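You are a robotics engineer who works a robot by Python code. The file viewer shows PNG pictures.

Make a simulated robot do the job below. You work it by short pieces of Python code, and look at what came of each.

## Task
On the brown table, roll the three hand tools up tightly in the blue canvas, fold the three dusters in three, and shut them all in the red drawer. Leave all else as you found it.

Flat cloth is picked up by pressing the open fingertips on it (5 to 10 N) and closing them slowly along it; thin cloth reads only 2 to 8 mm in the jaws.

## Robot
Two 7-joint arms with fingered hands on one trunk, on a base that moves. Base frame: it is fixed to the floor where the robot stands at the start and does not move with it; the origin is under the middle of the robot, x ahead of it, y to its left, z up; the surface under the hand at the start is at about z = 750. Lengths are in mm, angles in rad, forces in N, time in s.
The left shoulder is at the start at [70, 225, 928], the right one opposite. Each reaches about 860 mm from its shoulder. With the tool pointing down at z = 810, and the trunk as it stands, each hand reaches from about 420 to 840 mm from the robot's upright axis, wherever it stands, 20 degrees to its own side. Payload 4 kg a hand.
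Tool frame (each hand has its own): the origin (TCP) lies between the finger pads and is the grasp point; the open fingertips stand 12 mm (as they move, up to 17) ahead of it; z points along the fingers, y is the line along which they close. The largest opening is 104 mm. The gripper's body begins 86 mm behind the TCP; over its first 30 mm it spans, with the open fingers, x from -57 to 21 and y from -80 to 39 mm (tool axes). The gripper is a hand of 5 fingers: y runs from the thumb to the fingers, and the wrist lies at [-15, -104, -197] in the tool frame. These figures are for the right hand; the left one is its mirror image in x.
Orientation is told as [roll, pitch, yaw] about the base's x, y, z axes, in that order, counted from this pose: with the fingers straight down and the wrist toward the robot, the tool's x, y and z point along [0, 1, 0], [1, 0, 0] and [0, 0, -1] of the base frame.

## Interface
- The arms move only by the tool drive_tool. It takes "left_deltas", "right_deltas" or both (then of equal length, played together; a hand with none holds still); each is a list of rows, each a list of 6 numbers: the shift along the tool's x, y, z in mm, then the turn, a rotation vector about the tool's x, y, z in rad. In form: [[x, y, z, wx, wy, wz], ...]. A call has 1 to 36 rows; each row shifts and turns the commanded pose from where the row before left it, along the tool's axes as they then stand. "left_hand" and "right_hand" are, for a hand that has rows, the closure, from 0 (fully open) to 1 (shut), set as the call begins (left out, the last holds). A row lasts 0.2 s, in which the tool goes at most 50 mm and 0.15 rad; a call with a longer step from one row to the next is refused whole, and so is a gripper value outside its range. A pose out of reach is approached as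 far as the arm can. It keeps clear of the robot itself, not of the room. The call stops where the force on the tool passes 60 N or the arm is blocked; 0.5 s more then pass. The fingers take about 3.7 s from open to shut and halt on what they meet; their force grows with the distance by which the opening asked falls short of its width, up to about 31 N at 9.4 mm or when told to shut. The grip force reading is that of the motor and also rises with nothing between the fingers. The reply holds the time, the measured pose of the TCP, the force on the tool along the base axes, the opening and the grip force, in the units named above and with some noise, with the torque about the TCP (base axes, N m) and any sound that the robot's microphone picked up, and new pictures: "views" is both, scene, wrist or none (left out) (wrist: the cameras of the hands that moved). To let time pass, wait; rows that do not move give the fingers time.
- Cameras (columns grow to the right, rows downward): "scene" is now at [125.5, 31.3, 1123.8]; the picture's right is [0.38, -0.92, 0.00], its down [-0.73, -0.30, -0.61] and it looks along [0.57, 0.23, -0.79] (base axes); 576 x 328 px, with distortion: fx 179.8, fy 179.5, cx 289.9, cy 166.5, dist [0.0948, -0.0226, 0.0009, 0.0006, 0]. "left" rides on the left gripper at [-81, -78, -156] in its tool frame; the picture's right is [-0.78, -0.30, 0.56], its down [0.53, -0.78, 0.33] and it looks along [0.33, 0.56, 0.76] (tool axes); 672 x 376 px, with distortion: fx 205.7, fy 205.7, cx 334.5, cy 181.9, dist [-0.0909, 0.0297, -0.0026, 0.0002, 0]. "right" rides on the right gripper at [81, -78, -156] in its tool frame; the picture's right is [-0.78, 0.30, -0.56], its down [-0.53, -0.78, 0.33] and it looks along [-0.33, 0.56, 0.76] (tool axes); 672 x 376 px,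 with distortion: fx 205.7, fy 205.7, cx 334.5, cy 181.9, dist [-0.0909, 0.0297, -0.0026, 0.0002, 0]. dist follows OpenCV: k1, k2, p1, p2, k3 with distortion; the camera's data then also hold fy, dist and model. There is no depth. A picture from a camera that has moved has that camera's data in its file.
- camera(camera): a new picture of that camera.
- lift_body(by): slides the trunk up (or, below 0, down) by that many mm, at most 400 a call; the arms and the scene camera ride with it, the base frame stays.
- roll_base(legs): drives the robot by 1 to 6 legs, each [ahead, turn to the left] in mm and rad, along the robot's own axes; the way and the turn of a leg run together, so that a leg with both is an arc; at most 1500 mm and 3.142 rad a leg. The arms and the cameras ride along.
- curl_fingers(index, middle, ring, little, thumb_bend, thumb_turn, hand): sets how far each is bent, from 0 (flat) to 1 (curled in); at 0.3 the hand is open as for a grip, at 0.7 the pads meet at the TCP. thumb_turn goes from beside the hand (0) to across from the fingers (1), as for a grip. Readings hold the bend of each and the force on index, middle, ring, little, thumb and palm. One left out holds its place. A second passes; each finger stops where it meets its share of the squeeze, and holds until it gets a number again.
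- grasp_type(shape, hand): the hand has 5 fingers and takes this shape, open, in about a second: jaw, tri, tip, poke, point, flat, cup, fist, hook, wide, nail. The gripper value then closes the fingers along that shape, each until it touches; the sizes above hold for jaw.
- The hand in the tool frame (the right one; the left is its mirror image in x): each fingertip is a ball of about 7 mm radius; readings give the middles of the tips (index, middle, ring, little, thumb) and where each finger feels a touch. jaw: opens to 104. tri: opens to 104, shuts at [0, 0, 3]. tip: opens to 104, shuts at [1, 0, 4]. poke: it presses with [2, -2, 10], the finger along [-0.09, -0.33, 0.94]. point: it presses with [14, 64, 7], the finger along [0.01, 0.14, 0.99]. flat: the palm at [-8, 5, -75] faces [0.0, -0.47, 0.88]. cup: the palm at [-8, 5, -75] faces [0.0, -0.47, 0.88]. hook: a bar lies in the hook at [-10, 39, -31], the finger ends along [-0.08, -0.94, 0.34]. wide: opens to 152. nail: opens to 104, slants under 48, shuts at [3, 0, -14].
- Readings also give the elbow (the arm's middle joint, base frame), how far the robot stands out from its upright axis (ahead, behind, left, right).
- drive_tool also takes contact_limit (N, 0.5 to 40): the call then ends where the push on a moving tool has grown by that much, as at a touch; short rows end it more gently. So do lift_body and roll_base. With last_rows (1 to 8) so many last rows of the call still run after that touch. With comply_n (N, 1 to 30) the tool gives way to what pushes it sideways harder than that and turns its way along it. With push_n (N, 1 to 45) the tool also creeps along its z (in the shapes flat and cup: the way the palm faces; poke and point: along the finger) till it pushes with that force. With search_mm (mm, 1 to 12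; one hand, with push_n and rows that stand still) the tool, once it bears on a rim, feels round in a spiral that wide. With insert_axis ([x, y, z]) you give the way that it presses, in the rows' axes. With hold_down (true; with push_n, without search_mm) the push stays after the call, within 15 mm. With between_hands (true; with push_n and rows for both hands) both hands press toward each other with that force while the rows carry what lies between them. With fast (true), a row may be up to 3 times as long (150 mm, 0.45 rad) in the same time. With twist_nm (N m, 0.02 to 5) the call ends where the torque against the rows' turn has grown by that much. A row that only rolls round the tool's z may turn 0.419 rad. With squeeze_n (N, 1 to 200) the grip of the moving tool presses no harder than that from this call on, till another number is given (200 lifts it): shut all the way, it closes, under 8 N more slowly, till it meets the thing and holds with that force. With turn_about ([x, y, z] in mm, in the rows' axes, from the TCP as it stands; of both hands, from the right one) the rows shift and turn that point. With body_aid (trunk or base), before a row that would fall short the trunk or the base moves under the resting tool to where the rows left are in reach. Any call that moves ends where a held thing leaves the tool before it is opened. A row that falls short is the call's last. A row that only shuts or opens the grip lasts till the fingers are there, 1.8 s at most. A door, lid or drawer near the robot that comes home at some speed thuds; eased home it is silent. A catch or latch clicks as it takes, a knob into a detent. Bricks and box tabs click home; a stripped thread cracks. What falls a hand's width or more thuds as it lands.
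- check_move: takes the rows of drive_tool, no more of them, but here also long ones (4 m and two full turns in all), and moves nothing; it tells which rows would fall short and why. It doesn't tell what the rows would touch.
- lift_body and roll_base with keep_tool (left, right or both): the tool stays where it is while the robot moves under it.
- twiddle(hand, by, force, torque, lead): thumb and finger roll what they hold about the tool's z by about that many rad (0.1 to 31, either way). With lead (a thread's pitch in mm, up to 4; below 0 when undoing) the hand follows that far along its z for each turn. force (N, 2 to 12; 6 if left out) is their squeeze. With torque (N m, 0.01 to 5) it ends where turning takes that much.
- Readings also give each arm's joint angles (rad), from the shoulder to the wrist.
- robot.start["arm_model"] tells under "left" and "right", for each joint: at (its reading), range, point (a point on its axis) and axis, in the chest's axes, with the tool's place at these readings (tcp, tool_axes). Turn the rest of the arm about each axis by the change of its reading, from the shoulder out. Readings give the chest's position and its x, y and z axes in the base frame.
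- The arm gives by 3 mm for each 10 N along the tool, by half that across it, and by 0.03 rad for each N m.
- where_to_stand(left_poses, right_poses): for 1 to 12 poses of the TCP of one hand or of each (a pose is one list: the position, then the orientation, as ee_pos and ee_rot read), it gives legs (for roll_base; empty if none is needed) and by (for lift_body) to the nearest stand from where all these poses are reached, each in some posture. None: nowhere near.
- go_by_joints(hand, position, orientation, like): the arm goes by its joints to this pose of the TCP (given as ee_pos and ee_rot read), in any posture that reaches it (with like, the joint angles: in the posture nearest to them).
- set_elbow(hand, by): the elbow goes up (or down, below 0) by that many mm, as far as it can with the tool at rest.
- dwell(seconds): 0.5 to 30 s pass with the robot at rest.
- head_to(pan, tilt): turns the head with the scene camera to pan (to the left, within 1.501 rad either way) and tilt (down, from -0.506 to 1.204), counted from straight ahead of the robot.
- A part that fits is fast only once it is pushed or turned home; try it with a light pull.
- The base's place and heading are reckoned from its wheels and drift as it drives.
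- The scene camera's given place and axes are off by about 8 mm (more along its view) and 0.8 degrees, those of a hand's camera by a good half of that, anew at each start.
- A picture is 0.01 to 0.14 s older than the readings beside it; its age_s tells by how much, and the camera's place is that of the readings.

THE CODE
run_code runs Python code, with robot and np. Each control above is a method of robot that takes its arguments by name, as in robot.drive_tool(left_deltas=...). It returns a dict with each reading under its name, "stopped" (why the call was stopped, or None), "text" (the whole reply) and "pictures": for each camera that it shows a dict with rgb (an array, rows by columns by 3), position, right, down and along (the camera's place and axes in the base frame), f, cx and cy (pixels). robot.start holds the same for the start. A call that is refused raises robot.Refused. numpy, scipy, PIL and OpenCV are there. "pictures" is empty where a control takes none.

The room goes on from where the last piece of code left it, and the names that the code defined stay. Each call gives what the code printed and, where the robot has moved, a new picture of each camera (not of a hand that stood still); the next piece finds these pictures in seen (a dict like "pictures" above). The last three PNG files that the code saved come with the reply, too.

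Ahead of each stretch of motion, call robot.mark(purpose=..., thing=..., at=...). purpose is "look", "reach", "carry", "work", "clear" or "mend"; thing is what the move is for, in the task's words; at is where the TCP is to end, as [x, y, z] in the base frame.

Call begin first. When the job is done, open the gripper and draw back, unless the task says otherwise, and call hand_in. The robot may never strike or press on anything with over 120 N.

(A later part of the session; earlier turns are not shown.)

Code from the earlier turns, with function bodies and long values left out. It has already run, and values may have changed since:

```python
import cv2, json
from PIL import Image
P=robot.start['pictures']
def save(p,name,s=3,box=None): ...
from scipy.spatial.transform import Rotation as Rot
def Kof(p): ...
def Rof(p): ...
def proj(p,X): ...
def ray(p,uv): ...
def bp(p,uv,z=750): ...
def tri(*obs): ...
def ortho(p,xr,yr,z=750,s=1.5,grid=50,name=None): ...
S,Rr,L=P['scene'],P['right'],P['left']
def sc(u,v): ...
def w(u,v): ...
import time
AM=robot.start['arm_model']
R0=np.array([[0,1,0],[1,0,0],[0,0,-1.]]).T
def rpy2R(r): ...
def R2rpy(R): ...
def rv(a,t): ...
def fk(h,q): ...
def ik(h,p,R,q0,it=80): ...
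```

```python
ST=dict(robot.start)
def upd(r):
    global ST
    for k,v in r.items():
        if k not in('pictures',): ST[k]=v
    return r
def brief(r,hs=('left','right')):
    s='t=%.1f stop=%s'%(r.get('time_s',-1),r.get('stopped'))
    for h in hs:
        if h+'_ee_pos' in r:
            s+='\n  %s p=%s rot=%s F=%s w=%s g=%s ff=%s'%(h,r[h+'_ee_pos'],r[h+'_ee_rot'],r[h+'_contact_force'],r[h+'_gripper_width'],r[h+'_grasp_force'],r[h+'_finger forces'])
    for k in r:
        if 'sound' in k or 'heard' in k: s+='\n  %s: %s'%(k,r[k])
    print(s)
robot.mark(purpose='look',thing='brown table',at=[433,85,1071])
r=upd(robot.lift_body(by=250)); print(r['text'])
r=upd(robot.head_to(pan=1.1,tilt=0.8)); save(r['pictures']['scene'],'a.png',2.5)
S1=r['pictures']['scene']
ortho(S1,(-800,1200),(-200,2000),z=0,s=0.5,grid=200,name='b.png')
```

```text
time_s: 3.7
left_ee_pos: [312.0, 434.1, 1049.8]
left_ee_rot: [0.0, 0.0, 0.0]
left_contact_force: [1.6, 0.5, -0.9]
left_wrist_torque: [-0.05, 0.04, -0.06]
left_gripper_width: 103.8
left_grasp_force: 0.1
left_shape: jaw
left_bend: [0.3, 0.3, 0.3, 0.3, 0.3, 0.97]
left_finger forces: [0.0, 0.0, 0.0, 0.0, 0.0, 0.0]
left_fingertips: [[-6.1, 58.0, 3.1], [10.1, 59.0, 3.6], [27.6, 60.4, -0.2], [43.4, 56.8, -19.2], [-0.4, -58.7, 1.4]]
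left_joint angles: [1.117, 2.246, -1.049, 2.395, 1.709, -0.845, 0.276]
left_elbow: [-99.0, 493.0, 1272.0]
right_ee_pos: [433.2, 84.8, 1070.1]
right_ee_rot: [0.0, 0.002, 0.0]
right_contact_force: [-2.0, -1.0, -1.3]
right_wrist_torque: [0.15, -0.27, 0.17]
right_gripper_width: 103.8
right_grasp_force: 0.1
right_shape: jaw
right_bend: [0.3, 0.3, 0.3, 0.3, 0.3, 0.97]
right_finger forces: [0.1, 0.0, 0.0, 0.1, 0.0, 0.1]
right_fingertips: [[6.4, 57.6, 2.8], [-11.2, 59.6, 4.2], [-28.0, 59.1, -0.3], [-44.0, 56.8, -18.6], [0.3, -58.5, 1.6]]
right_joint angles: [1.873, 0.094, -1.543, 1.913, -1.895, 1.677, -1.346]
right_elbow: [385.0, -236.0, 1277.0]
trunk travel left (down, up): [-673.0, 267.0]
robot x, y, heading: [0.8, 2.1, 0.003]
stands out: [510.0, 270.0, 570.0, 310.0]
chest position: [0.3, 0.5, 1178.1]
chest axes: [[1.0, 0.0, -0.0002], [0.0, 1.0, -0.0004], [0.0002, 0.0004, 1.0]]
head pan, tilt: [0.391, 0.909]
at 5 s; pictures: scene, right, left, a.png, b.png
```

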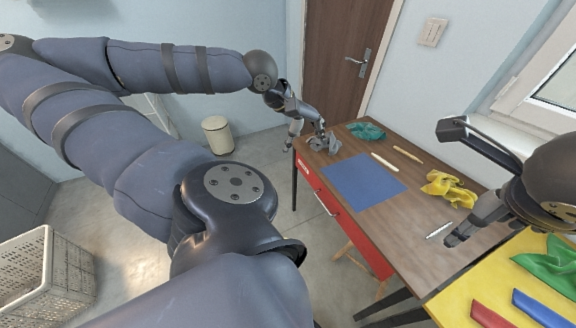

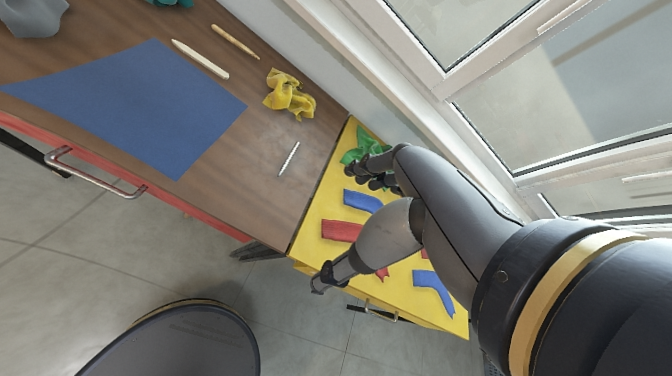

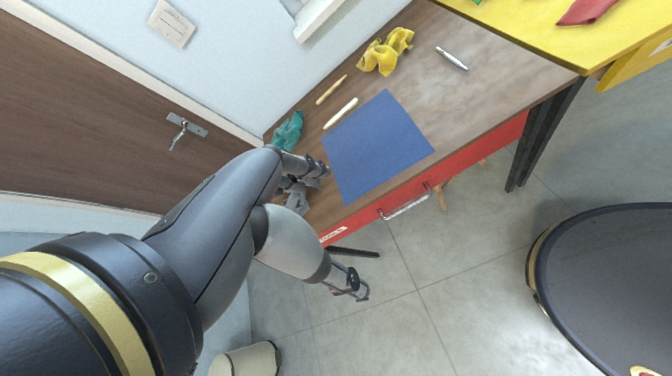

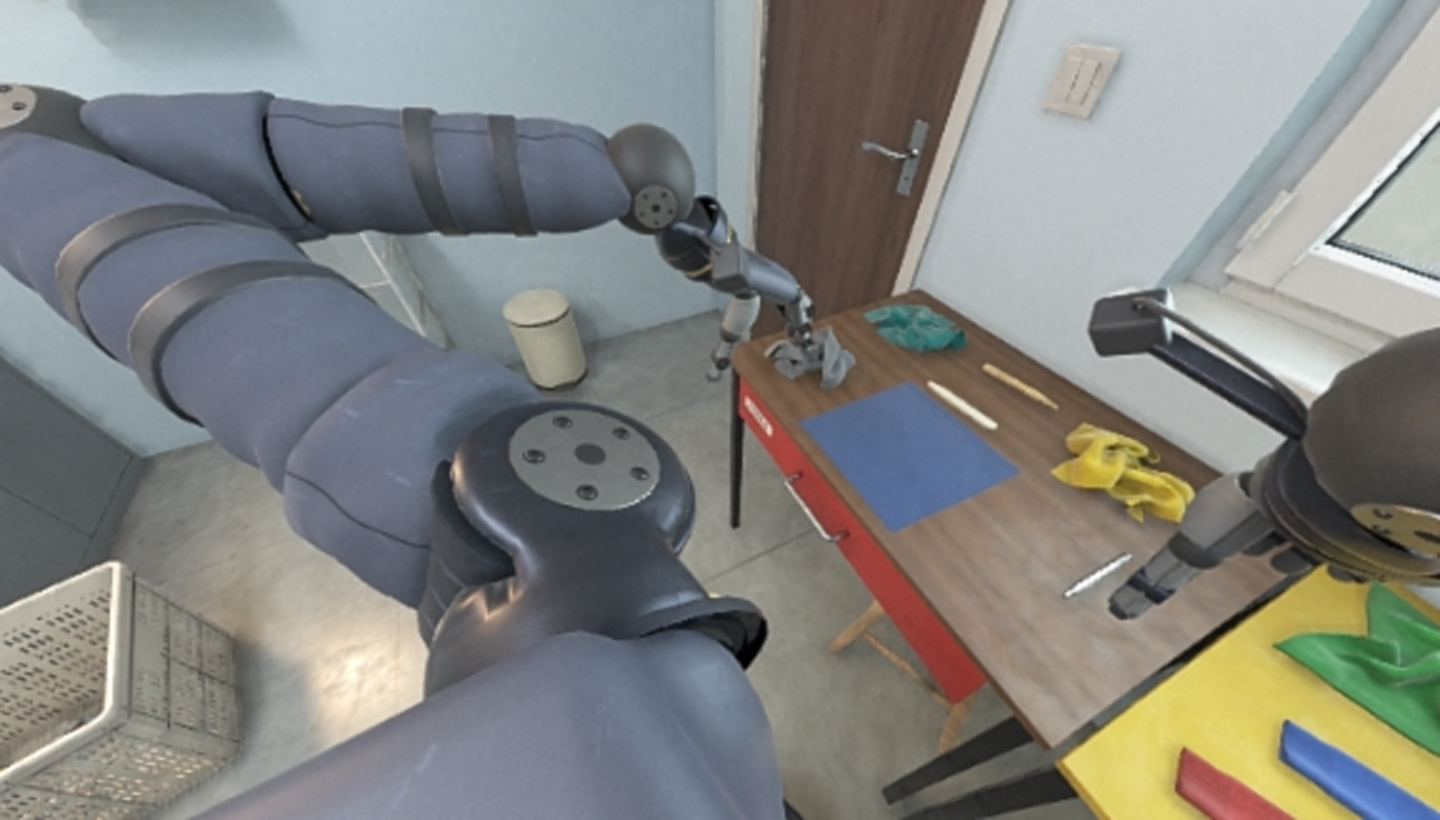

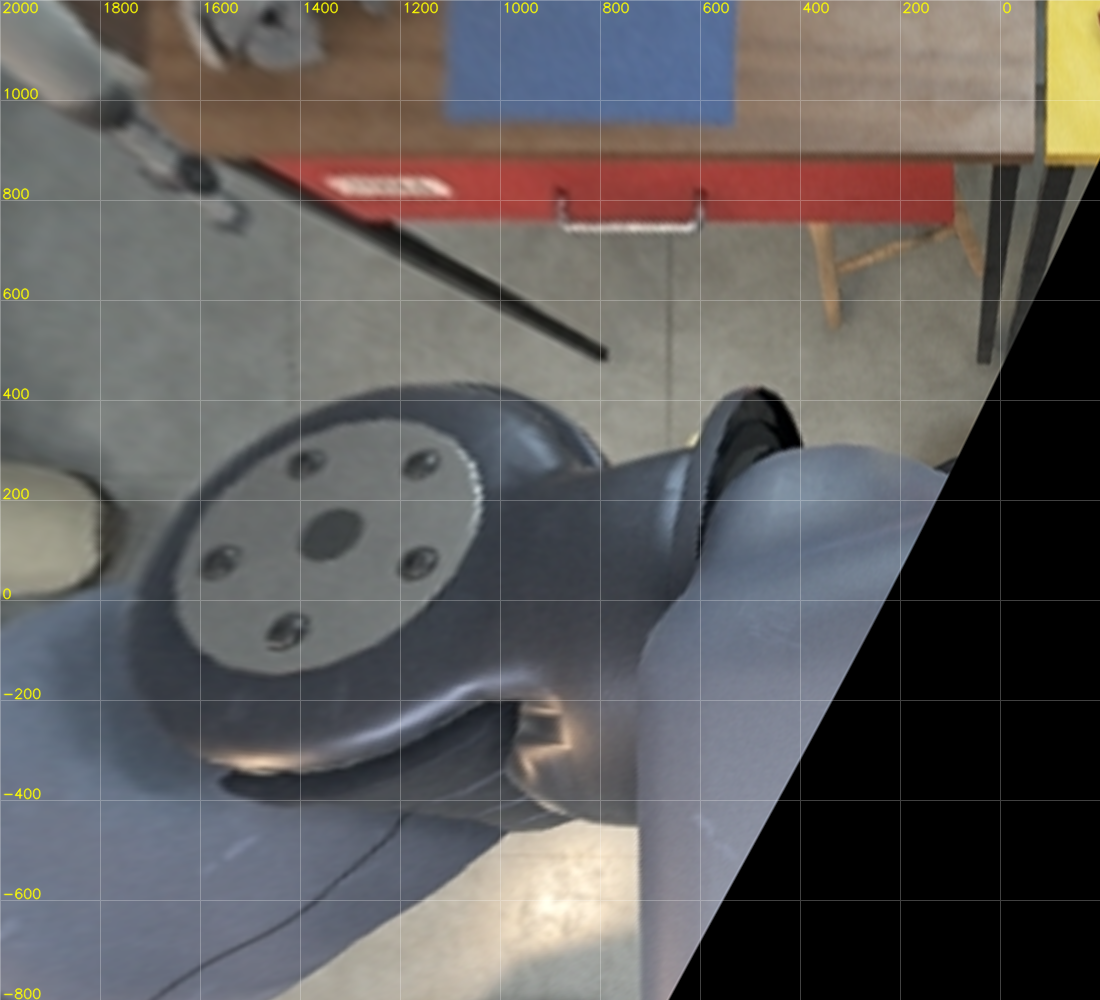

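```python
from scipy.spatial.transform import Slerp
from scipy.interpolate import PchipInterpolator, CubicSpline
def pose(h): return np.array(ST[h+'_ee_pos'],float),rpy2R(ST[h+'_ee_rot'])
def Rr_(yaw=0,pitch=0,roll=0): return rpy2R([roll,pitch,yaw])
def dense(p0,R0_,wps,blend=True):
    # wps: list of (p,R or None); returns fine path with rounded corners
    ps=[np.array(p0,float)];Rs=[R0_]
    for p,R in wps:
        ps.append(np.array(p,float));Rs.append(Rs[-1] if R is None else R)
    ps=np.array(ps);rots=Rot.from_matrix(np.array(Rs))
    d=[max(np.linalg.norm(ps[i+1]-ps[i]),(rots[i].inv()*rots[i+1]).magnitude()*300,1e-3) for i in range(len(ps)-1)]
    u=np.r_[0,np.cumsum(d)]
    fp=PchipInterpolator(u,ps) if (blend and len(ps)>2) else (lambda t:np.stack([np.interp(t,u,ps[:,k]) for k in range(3)],-1))
    sl=Slerp(u,rots)
    return u,fp,sl
def prof(n):
    if n<=2: v=np.ones(n)
    else:
        i=np.arange(n); v=np.minimum(1,np.minimum((i+1)/2.2,(n-i)/2.6))
    return np.r_[0,np.cumsum(v)/v.sum()]
def sample(path,n):
    u,fp,sl=path; t=np.clip(prof(n)*u[-1],0,u[-1])
    return fp(t),sl(t).as_matrix()
def torows(ps,Rs):
    return [list(map(float,np.r_[Rs[i].T@(ps[i+1]-ps[i]),Rot.from_matrix(Rs[i].T@Rs[i+1]).as_rotvec()])) for i in range(len(ps)-1)]
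def mkrows(paths,v=40,wv=0.13,nmin=1):
    n=nmin
    while True:
        out={h:torows(*sample(pa,n)) for h,pa in paths.items()}
        ok=all(np.linalg.norm(np.array(r)[:,:3],axis=1).max()<=v and np.linalg.norm(np.array(r)[:,3:],axis=1).max()<=wv for r in out.values())
        if ok: return out
        n+=1
def go(left=None,right=None,v=40,wv=0.13,nmin=1,lh=None,rh=None,check=False,blend=True,hold=0,quiet=False,**kw):
    paths={}
    for h,wp in(('left',left),('right',right)):
        if wp is not None: paths[h]=dense(*pose(h),wp,blend)
    rows=mkrows(paths,v,wv,nmin)
    for h in rows: rows[h]=rows[h]+[[0.]*6]*hold
    n=len(next(iter(rows.values())))
    if check:
        if n>36: rows=mkrows(paths,1e3,3,36)
        r=robot.check_move(**{h+'_deltas':x for h,x in rows.items()}); print(n,'rows:',r['text']); return r
    for a in range(0,n,36):
        args={h+'_deltas':x[a:a+36] for h,x in rows.items()}
        if lh is not None: args['left_hand']=lh
        if rh is not None: args['right_hand']=rh
        r=upd(robot.drive_tool(**args,**kw))
        if r['stopped']: break
    if not quiet: brief(r,list(rows)); extra(r)
    return r
def extra(r):
    for ln in r['text'].split('\n'):
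        k=ln.split(':')[0]
        if k not in robot.start: print('   >>',ln)
robot.mark(purpose='reach',thing='brown table',at=[583,505,1070])
r=upd(robot.roll_base(legs=[[0,1.225],[445,0],[0,-1.228]])); brief(r); extra(r); print(r['robot x, y, heading'])
r=upd(robot.head_to(pan=0,tilt=0.95)); save(r['pictures']['scene'],'a.png',2.5)
print({a:b for a,b in r['pictures']['scene'].items() if a!='rgb'})
```

```text
t=14.1 stop=None
  left p=[457.0, 854.3, 1049.9] rot=[0.0, 0.0, 0.016] F=[1.9, -0.1, 0.3] w=103.8 g=0.0 ff=[0.0, 0.0, 0.1, 0.0, 0.0, 0.0]
  right p=[583.2, 507.4, 1071.8] rot=[0.0, 0.002, 0.018] F=[-0.1, -0.1, 0.5] w=103.8 g=0.1 ff=[0.0, 0.1, 0.1, 0.1, 0.0, 0.1]
[149.6, 414.7, 0.012]
{'position': array([ 280.9,  418.1, 1370.8]), 'right': array([ 1.770e-02, -9.998e-01,  2.000e-04]), 'down': array([-0.8137, -0.0145, -0.5812]), 'along': array([ 0.5811,  0.0101, -0.8138]), 'f': 179.8, 'cx': 289.9, 'cy': 166.5, 'fy': 179.5, 'dist': array([ 0.0948, -0.0226,  0.0009,  0.0006,  0.    ]), 'model': 'radial', 'age_s': 0.023}
at 16 s; pictures: scene, right, left, a.png
```

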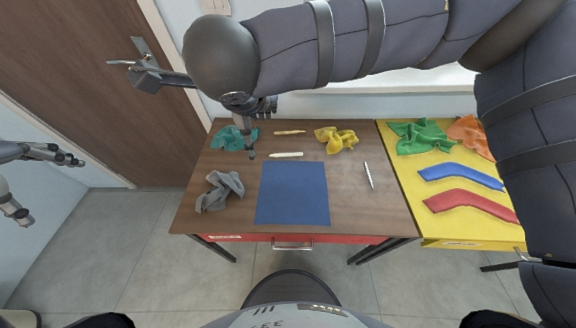

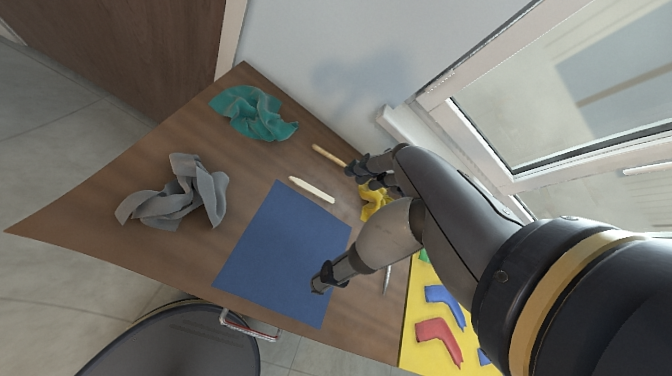

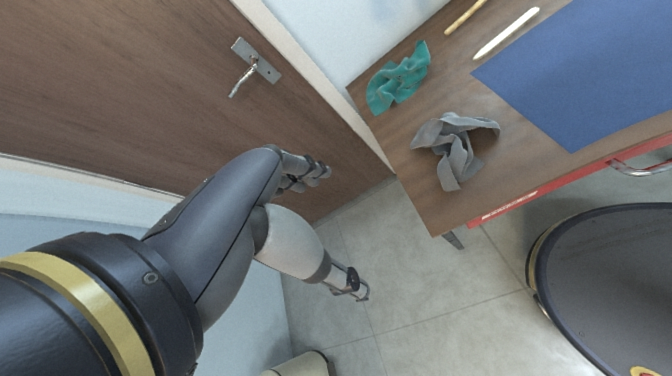

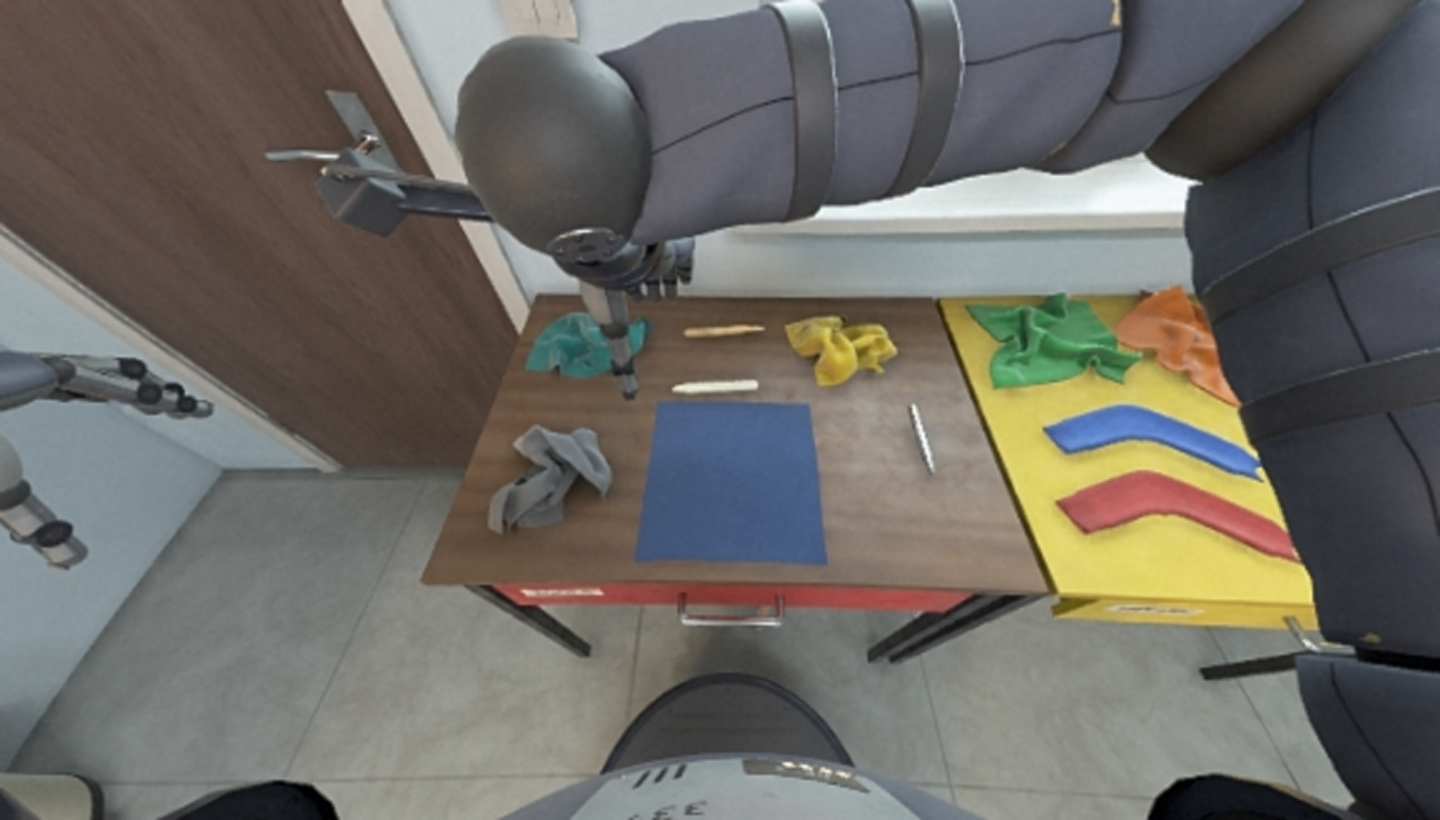

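```python
def cam(c,n=4):
    ps=[robot.camera(camera=c)['pictures'][c] for i in range(n)]
    p=dict(ps[-1]); p['rgb']=np.clip(np.mean([q['rgb'].astype(float) for q in ps],0).round(),0,255).astype(np.uint8)
    for k in('position','right','down','along'): p[k]=np.mean([q[k] for q in ps],0)
    return p
t0=time.time()
S2=cam('scene');R2=cam('right');L2=cam('left');print(time.time()-t0)
ortho(S2,(400,1080),(-30,900),s=1.5,name='a.png')
save(R2,'b.png',4.5,(90,60,420,330))
save(L2,'c.png',5,(340,0,640,230))
```

```text
3.5652706623077393
at 16 s; pictures: a.png, b.png, c.png
```

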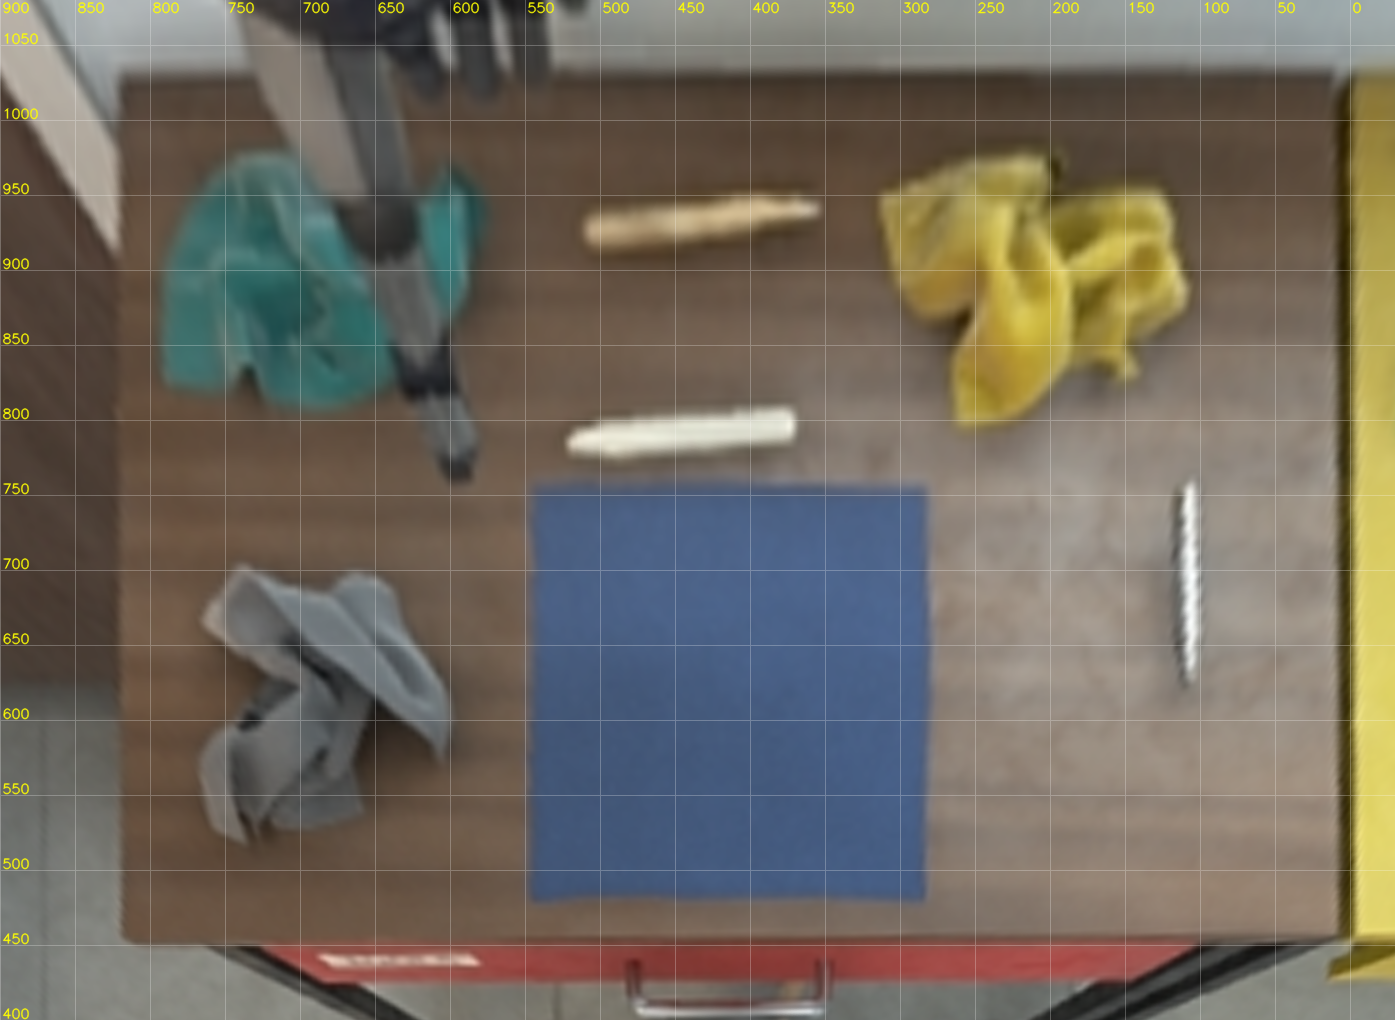

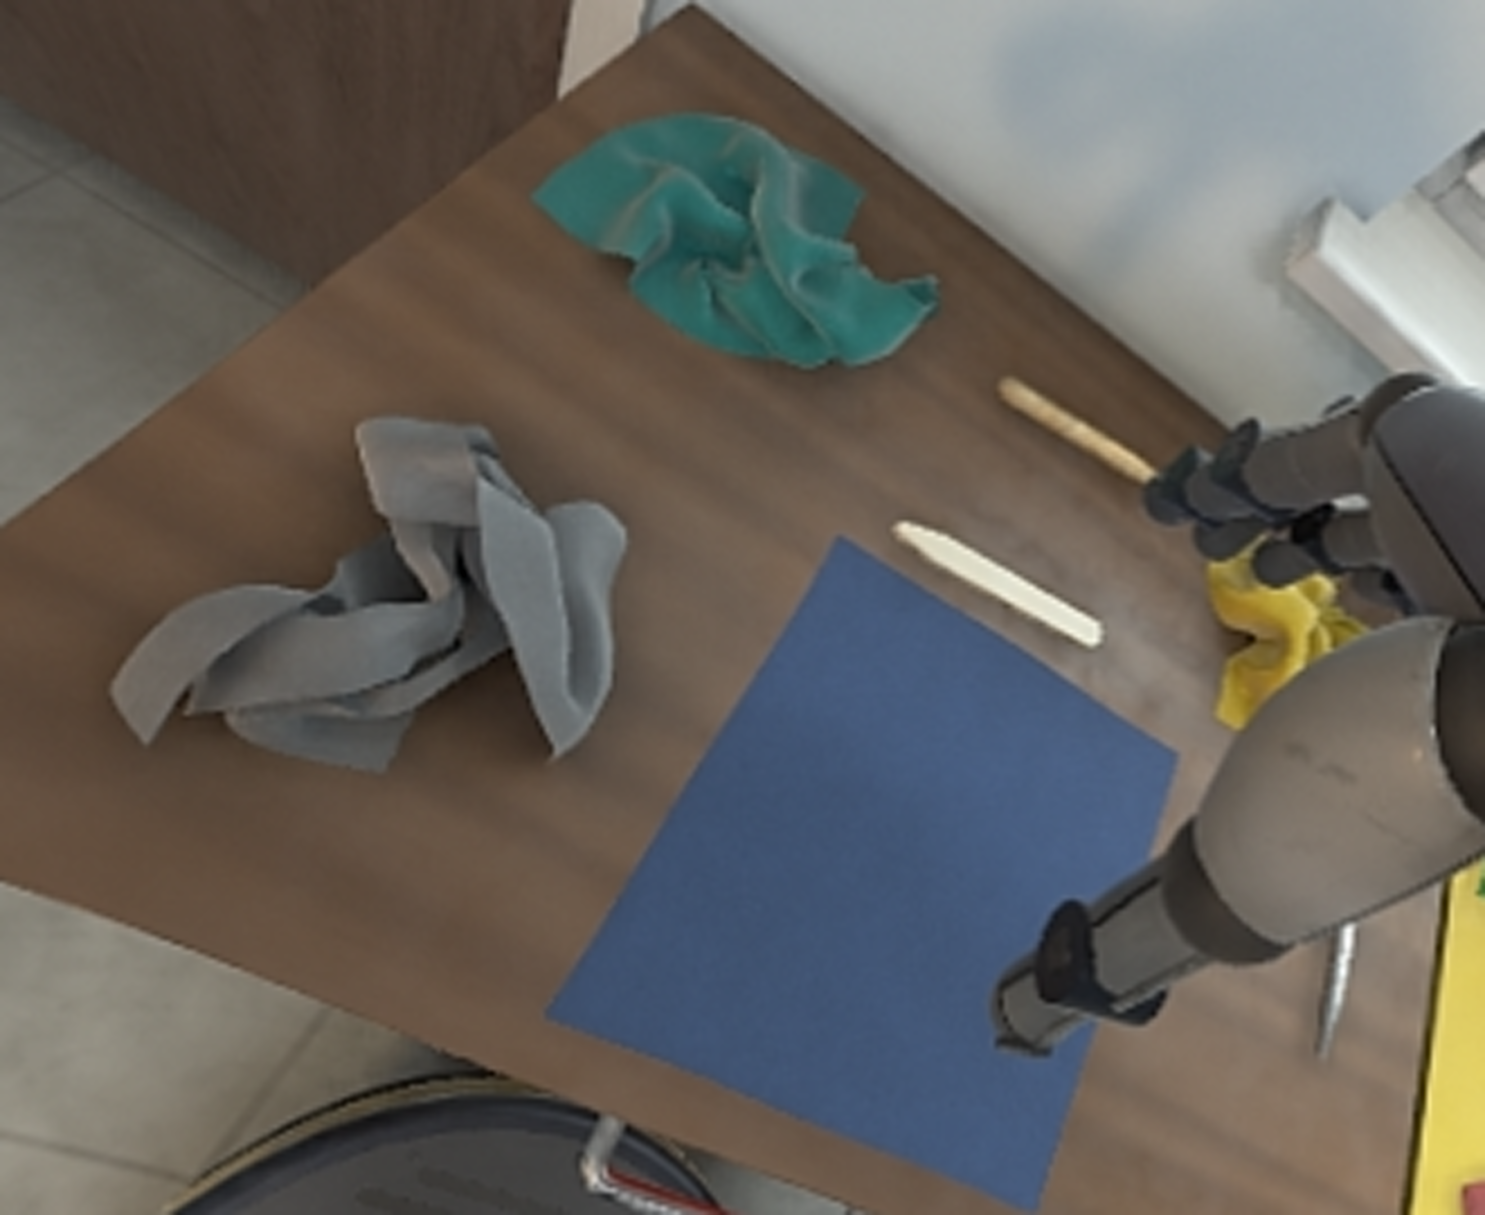

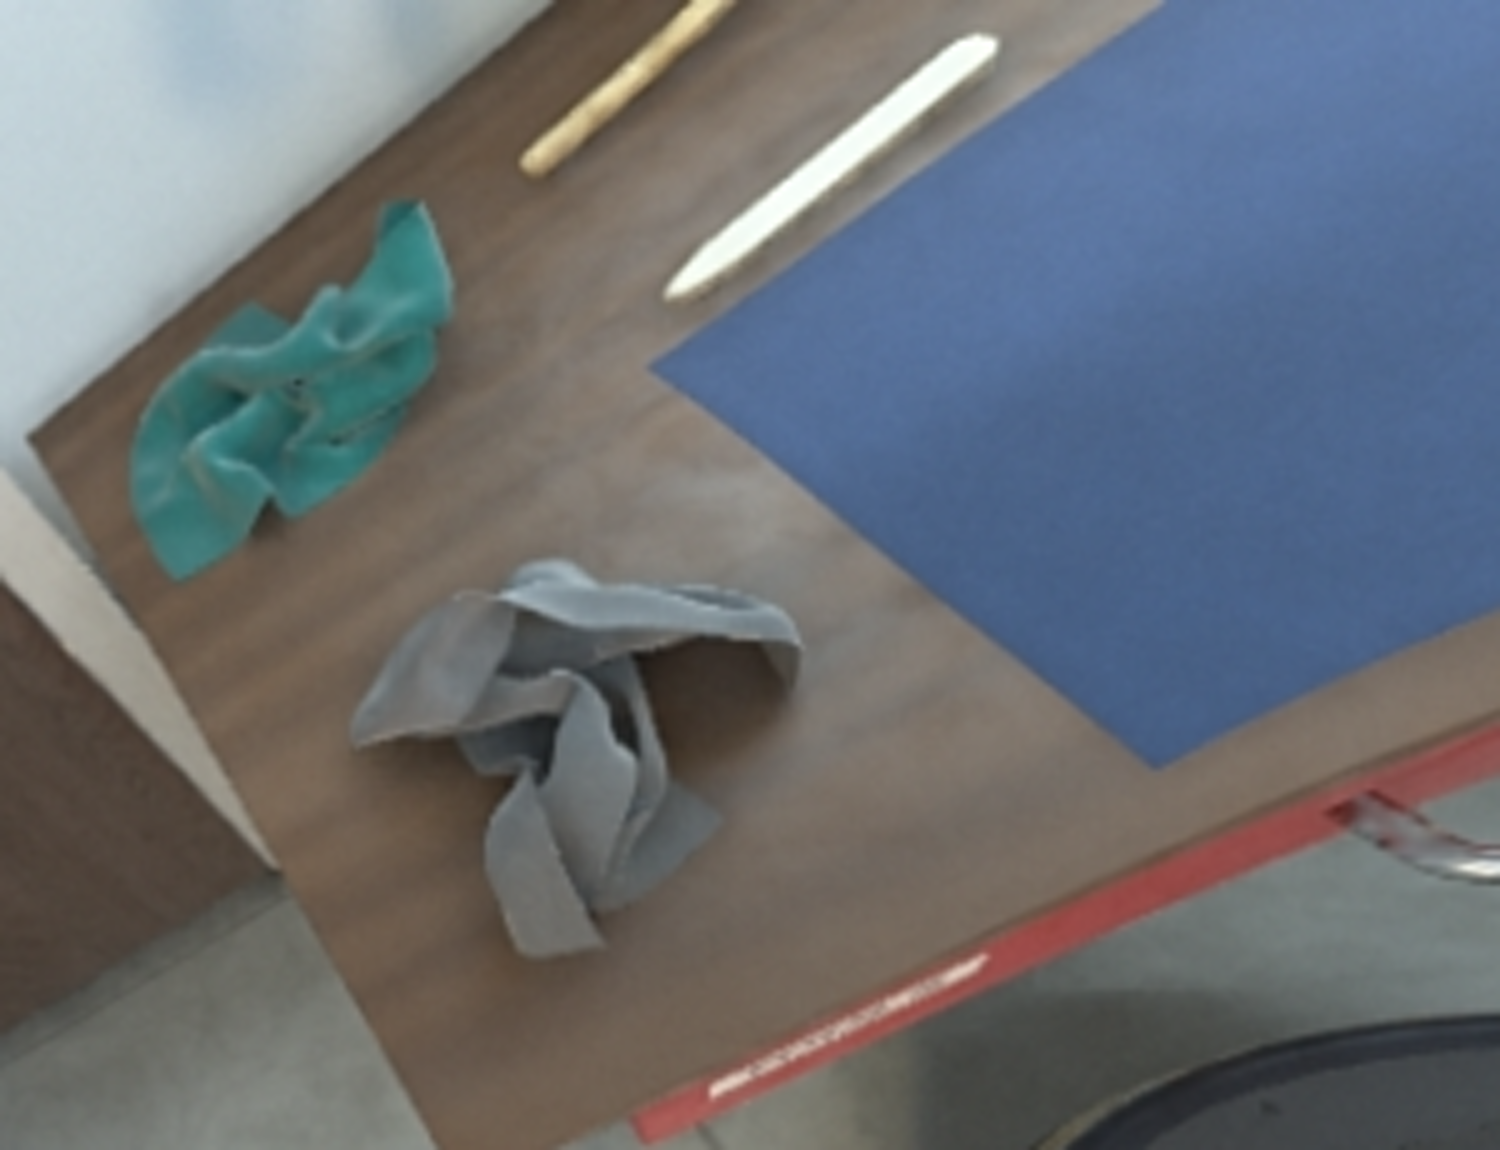

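```python
def refine_canvas(p,guess,z=750):
    # sub-pixel corners of the blue canvas by fitting its edges in the ortho picture
    s=2;xr=(440,800);yr=(240,600)
    im=ortho(p,xr,yr,z=z,s=s,grid=0).astype(float)
    b=cv2.GaussianBlur(im[...,2]-im[...,0],(0,0),1.5)
    valid=im.sum(-1)>0
    from scipy.ndimage import map_coordinates as mc
    G=np.array(guess,float);lines=[]
    for i in range(4):
        a,c=G[i],G[(i+1)%4];d=(c-a)/np.linalg.norm(c-a);nrm=np.array([d[1],-d[0]])
        if nrm@(a-G.mean(0))<0:nrm=-nrm
        pts=[]
        for t in np.linspace(.06,.94,40):
            ts=np.arange(-16,16,.25);q=a+(c-a)*t+ts[:,None]*nrm
            rr=(xr[1]-q[:,0])*s;cc=(yr[1]-q[:,1])*s
            v=mc(b,[rr,cc],order=1)
            if mc(valid.astype(float),[rr,cc],order=1).min()<1 or v[:8].mean()<25 or v[-8:].mean()>5: continue
            th=(v[:8].mean()+v[-8:].mean())/2;k=np.argmax(v<th);pts.append(q[k])
        lines.append(np.array(pts))
    return lines
G=[(482,285),(482,547),(755,547),(755,285)]
for nm,p in(('S0',P['scene']),('R0',P['right']),('L0',P['left']),('S1',S1),('S2',S2),('R2',R2),('L2',L2)):
    ls=refine_canvas(p,G)
    print(nm,[ (len(l),l[0].round(1).tolist(),l[-1].round(1).tolist()) if len(l) else None for l in ls])
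def zr(u,v): return (90+(u+.5)/4.5-.5,60+(v+.5)/4.5-.5)
def zl(u,v): return (340+(u+.5)/5-.5,(v+.5)/5-.5)
def os_(x,y): return proj(S2,[x,y,750])
print('white tip',tri((R2,zr(895,528)),(L2,zl(666,296)),(S2,os_(785,521))))
print('white butt',tri((R2,zr(1098,636)),(L2,zl(992,45)),(S2,os_(797,370))))
print('wood butt',tri((R2,zr(1005,385)),(L2,zl(527,170)),(S2,os_(926,511))))
print('canvas far left',tri((R2,zr(840,535)),(L2,zl(650,368)),(S2,os_(756,546))))
print('canvas near left',tri((R2,zr(546,1017)),(L2,zl(1155,772)),(S2,os_(481,547))))
print('table far left',tri((R2,zr(692,3)),(L2,zl(25,438)),(S2,os_(1030,820))))
ortho(R2,(400,1080),(-30,900),s=1.5,name='a.png');ortho(L2,(400,1080),(-30,900),s=1.5,name='b.png');
```

```text
S0 [(40, [480.0, 300.7], [483.5, 531.3]), (40, [498.4, 557.5], [738.6, 555.5]), (13, [760.5, 531.3], [745.8, 460.3]), (40, [738.6, 291.5], [498.4, 291.8])]
R0 [(14, [481.2, 300.7], [484.0, 377.6]), None, (4, [746.8, 318.5], [747.0, 300.7]), (40, [738.6, 275.8], [498.4, 282.0])]
L0 [(32, [478.5, 300.7], [484.5, 484.0]), (30, [560.0, 548.0], [738.6, 546.8]), (40, [756.5, 531.3], [755.5, 300.7]), (40, [738.6, 283.0], [498.4, 288.5])]
S1 [(40, [483.5, 300.7], [486.0, 531.3]), (40, [498.4, 551.2], [738.6, 548.0]), (40, [760.5, 531.3], [759.5, 300.7]), (40, [738.6, 282.8], [498.4, 286.5])]
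S2 [(40, [480.2, 300.7], [479.2, 531.3]), (40, [498.4, 547.0], [738.6, 546.0]), (40, [756.8, 531.3], [755.2, 300.7]), (40, [738.6, 281.8], [498.4, 283.2])]
R2 [(40, [485.2, 300.7], [487.5, 531.3]), (40, [498.4, 541.2], [738.6, 538.0]), (40, [757.8, 531.3], [755.8, 300.7]), (26, [738.6, 278.0], [498.4, 280.0])]
L2 [(13, [484.5, 460.3], [483.2, 531.3]), (40, [498.4, 544.2], [738.6, 541.5]), (34, [757.2, 531.3], [756.2, 336.2]), None]
white tip (array([773.3, 517.3, 764.5]), array([2.9, 1.7, 1.3]))
white butt (array([787.8, 369.9, 760.6]), array([2.4, 2.8, 1. ]))
wood butt (array([904. , 505. , 769.9]), array([5.4, 2.9, 3. ]))
canvas far left (array([752., 542., 756.]), array([4.3, 1.9, 2.8]))
canvas near left (array([484.2, 543.8, 746.8]), array([5.2, 1.3, 4.4]))
table far left (array([1024.4,  810.7,  753.3]), array([9.3, 3.3, 6.1]))
at 16 s; pictures: a.png, b.png
```

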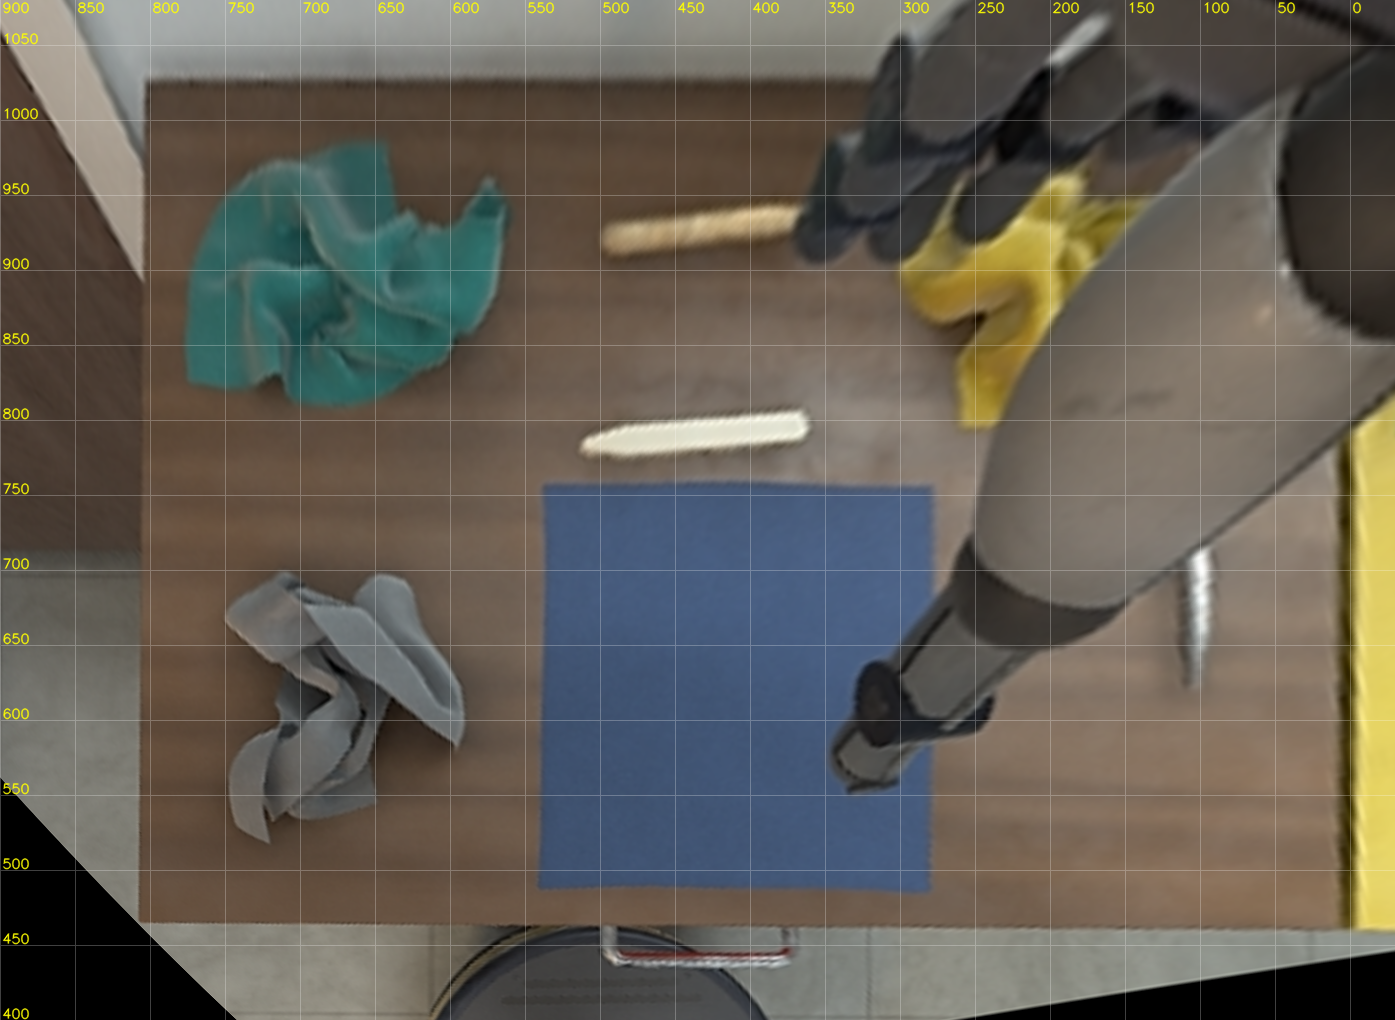

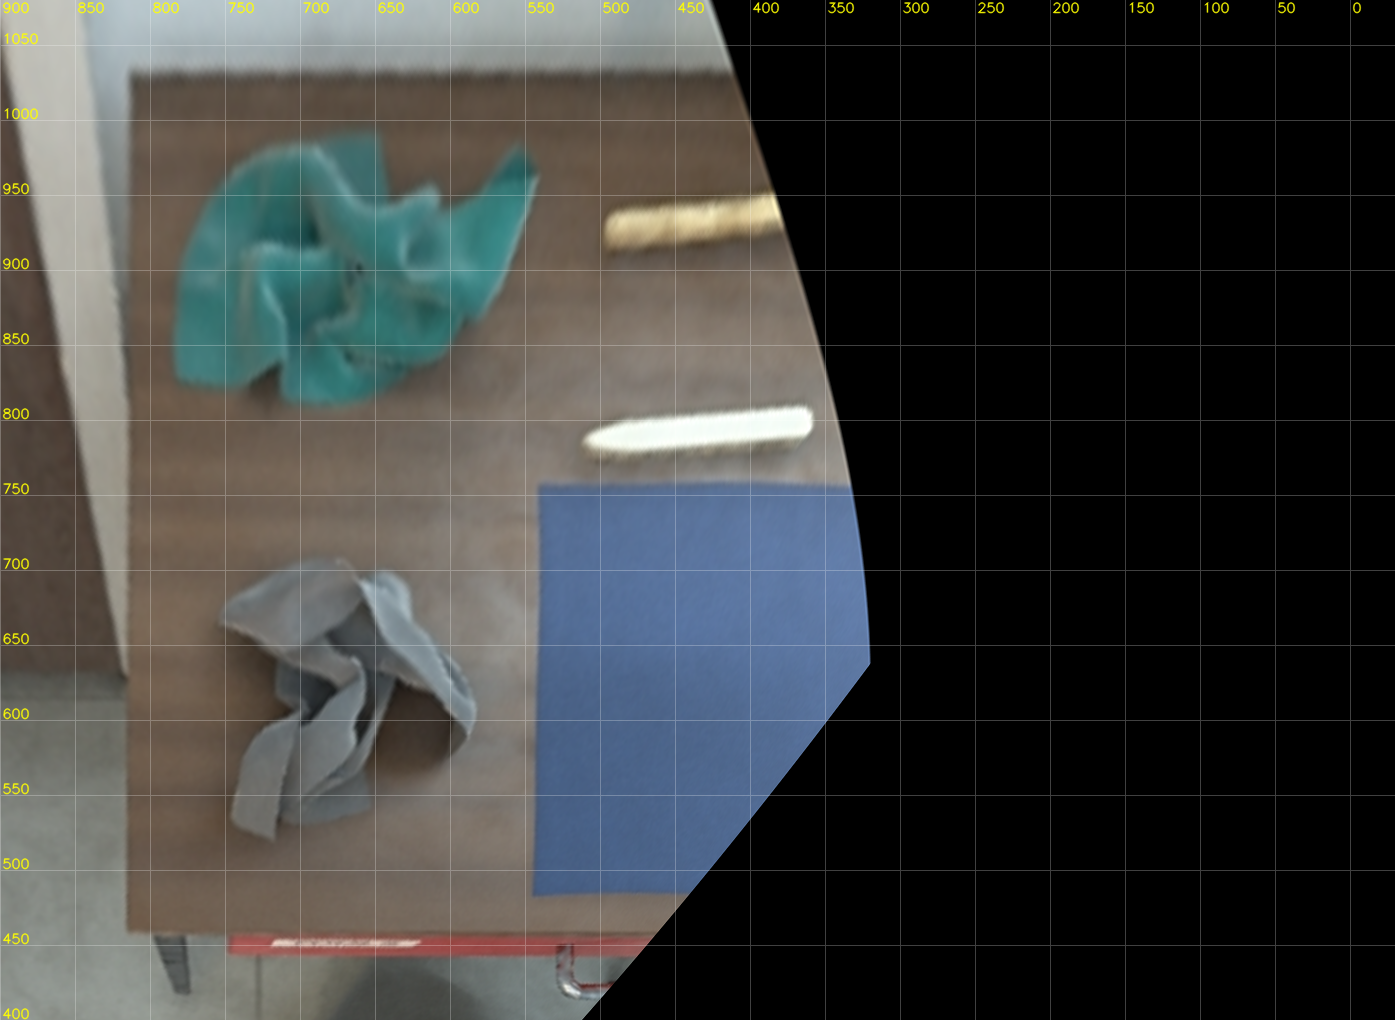

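```python
from scipy.optimize import least_squares
OBS=[] # (camname, pic, baseset, pointname, uv)
def addo(cn,p,bs,d,z=750):
    for k,(x,y) in d.items(): OBS.append((cn,{a:b for a,b in p.items() if a!='rgb'},bs,k,proj(p,[x,y,z])))
addo('scene',P['scene'],0,dict(cNR=(479.8,291.8),cNL=(483.8,557.6),cFL=(761,555.4),tFL=(1041,830)))
addo('right',P['right'],0,dict(cNR=(480.6,282.4),cFR=(747,275.4),tFR=(1012,8.5),tNR=(454.5,12)))
addo('left',P['left'],0,dict(cNR=(478.2,289),cFL=(756.6,546.7),cFR=(755.5,282.6),tFL=(1026,808)))
addo('scene',S1,0,dict(cNR=(483.3,286.8),cNL=(486.2,551.5),cFL=(760.6,547.7),cFR=(759.4,282.5)))
addo('scene',S2,1,dict(cNR=(480.3,283.3),cNL=(479.1,547.1),cFL=(755.1,545.9),cFR=(756.9,281.7),tNL=(452,820),tFL=(1030,820),tFR=(1033,11),tNR=(454,9)))
addo('right',R2,1,dict(cNR=(485,280.1),cNL=(487.6,541.4),cFL=(757.9,537.8),cFR=(755.7,277.9),tNL=(465.5,807),tFL=(1026,803),tNR=(461,8)))
addo('left',L2,1,dict(cNL=(483,544.4),cFL=(757.3,541.2),tNL=(459,815),tFL=(1031,813)))
CAL={c:np.zeros(6) for c in('scene','right','left')}
def corr(p,c):
    q=dict(p);R=Rof(p);U,_,Vt=np.linalg.svd(R);R=U@Vt
    q['position']=p['position']+c[:3]@R
    R2_=Rot.from_rotvec(c[3:]).as_matrix()@R
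    q['right'],q['down'],q['along']=R2_;return q
PTS=dict(cNR=(483,282),cNL=(484,544),cFL=(756,542),cFR=(756,280),tNL=(459,813),tFL=(1028,810),tFR=(1028,8),tNR=(458,8))
def BA(zt=None,verbose=True):
    global CAL,PTS,ZT
    names=list(PTS);cs=list(CAL);bsets=sorted({o[2] for o in OBS}-{1})
    x0=np.r_[np.concatenate([CAL[c] for c in cs]),np.concatenate([PTS[n][:2] for n in names]),750.,np.zeros(3*len(bsets))]
    def res(x):
        cal={c:x[6*i:6*i+6] for i,c in enumerate(cs)};k=18+2*len(names);z=x[k]
        pt={n:np.r_[x[18+2*i:20+2*i],z+(1.5 if n[0]=='c' else 0)] for i,n in enumerate(names)}
        B={b:x[k+1+3*i:k+4+3*i] for i,b in enumerate(bsets)};out=[]
        for cn,p,bs,n,uv in OBS:
            X=pt[n].copy()
            if bs!=1:
                b=B[bs];X[:2]=X[:2]+b[:2]+b[2]*np.array([-(X[1]-415),X[0]-150])
            out+=list((proj(corr(p,cal[cn]),X)-uv)/0.4)
        for c in cs:
            s=1 if c=='scene' else .6
            out+=list(cal[c]/(s*np.array([4,4,7,.008,.008,.008])))
        for b in B.values(): out+=list(b/np.array([6,6,.008]))
        out.append((z-750)/5 if zt is None else (z-zt)/.3)
        return np.array(out)
    s=least_squares(res,x0,loss='soft_l1',x_scale='jac');x=s.x
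    CAL={c:x[6*i:6*i+6] for i,c in enumerate(cs)};k=18+2*len(names);ZT=x[k]
    PTS={n:x[18+2*i:20+2*i] for i,n in enumerate(names)}
    if verbose:
        print({c:v.round(4).tolist() for c,v in CAL.items()},ZT,x[k+1:].round(4));print({n:v.round(1).tolist() for n,v in PTS.items()})
        print('rms px',np.sqrt(np.mean((s.fun[:2*len(OBS)]*.4)**2)))
BA()
S2c,R2c,L2c=corr(S2,CAL['scene']),corr(R2,CAL['right']),corr(L2,CAL['left'])
print('white tip',tri((R2c,zr(895,528)),(L2c,zl(666,296)),(S2c,os_(785,521))))
print('white butt',tri((R2c,zr(1098,636)),(L2c,zl(992,45)),(S2c,os_(797,370))))
print('wood butt',tri((R2c,zr(1005,385)),(L2c,zl(527,170)),(S2c,os_(926,511))))
ortho(S2c,(580,1000),(60,560),z=757,s=2.5,name='a.png');ortho(R2c,(580,1000),(60,560),z=757,s=2.5,name='b.png');
```

```text
{'scene': [-4.6577, -1.679, 10.1179, 0.001, -0.0055, -0.0062], 'right': [-2.4632, -0.2883, -7.1177, -0.0036, 0.0039, -0.0039], 'left': [-0.6115, -2.504, 1.8597, 0.0024, 0.0025, -0.0046]} 749.8521031115722 [-1.7604  4.5389 -0.0084]
{'cNR': [481.4, 288.3], 'cNL': [484.1, 548.1], 'cFL': [755.8, 545.0], 'cFR': [753.6, 284.1], 'tNL': [461.3, 817.0], 'tFL': [1030.5, 813.5], 'tFR': [1026.9, 14.1], 'tNR': [457.1, 14.0]}
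rms px 0.2061522138888508
white tip (array([776.5, 519.3, 759.9]), array([2.3, 1. , 1.6]))
white butt (array([790.3, 371.3, 756. ]), array([1.9, 2.7, 1.1]))
wood butt (array([910.7, 506.1, 762.6]), array([1.3, 1. , 1.2]))
at 16 s; pictures: a.png, b.png
```

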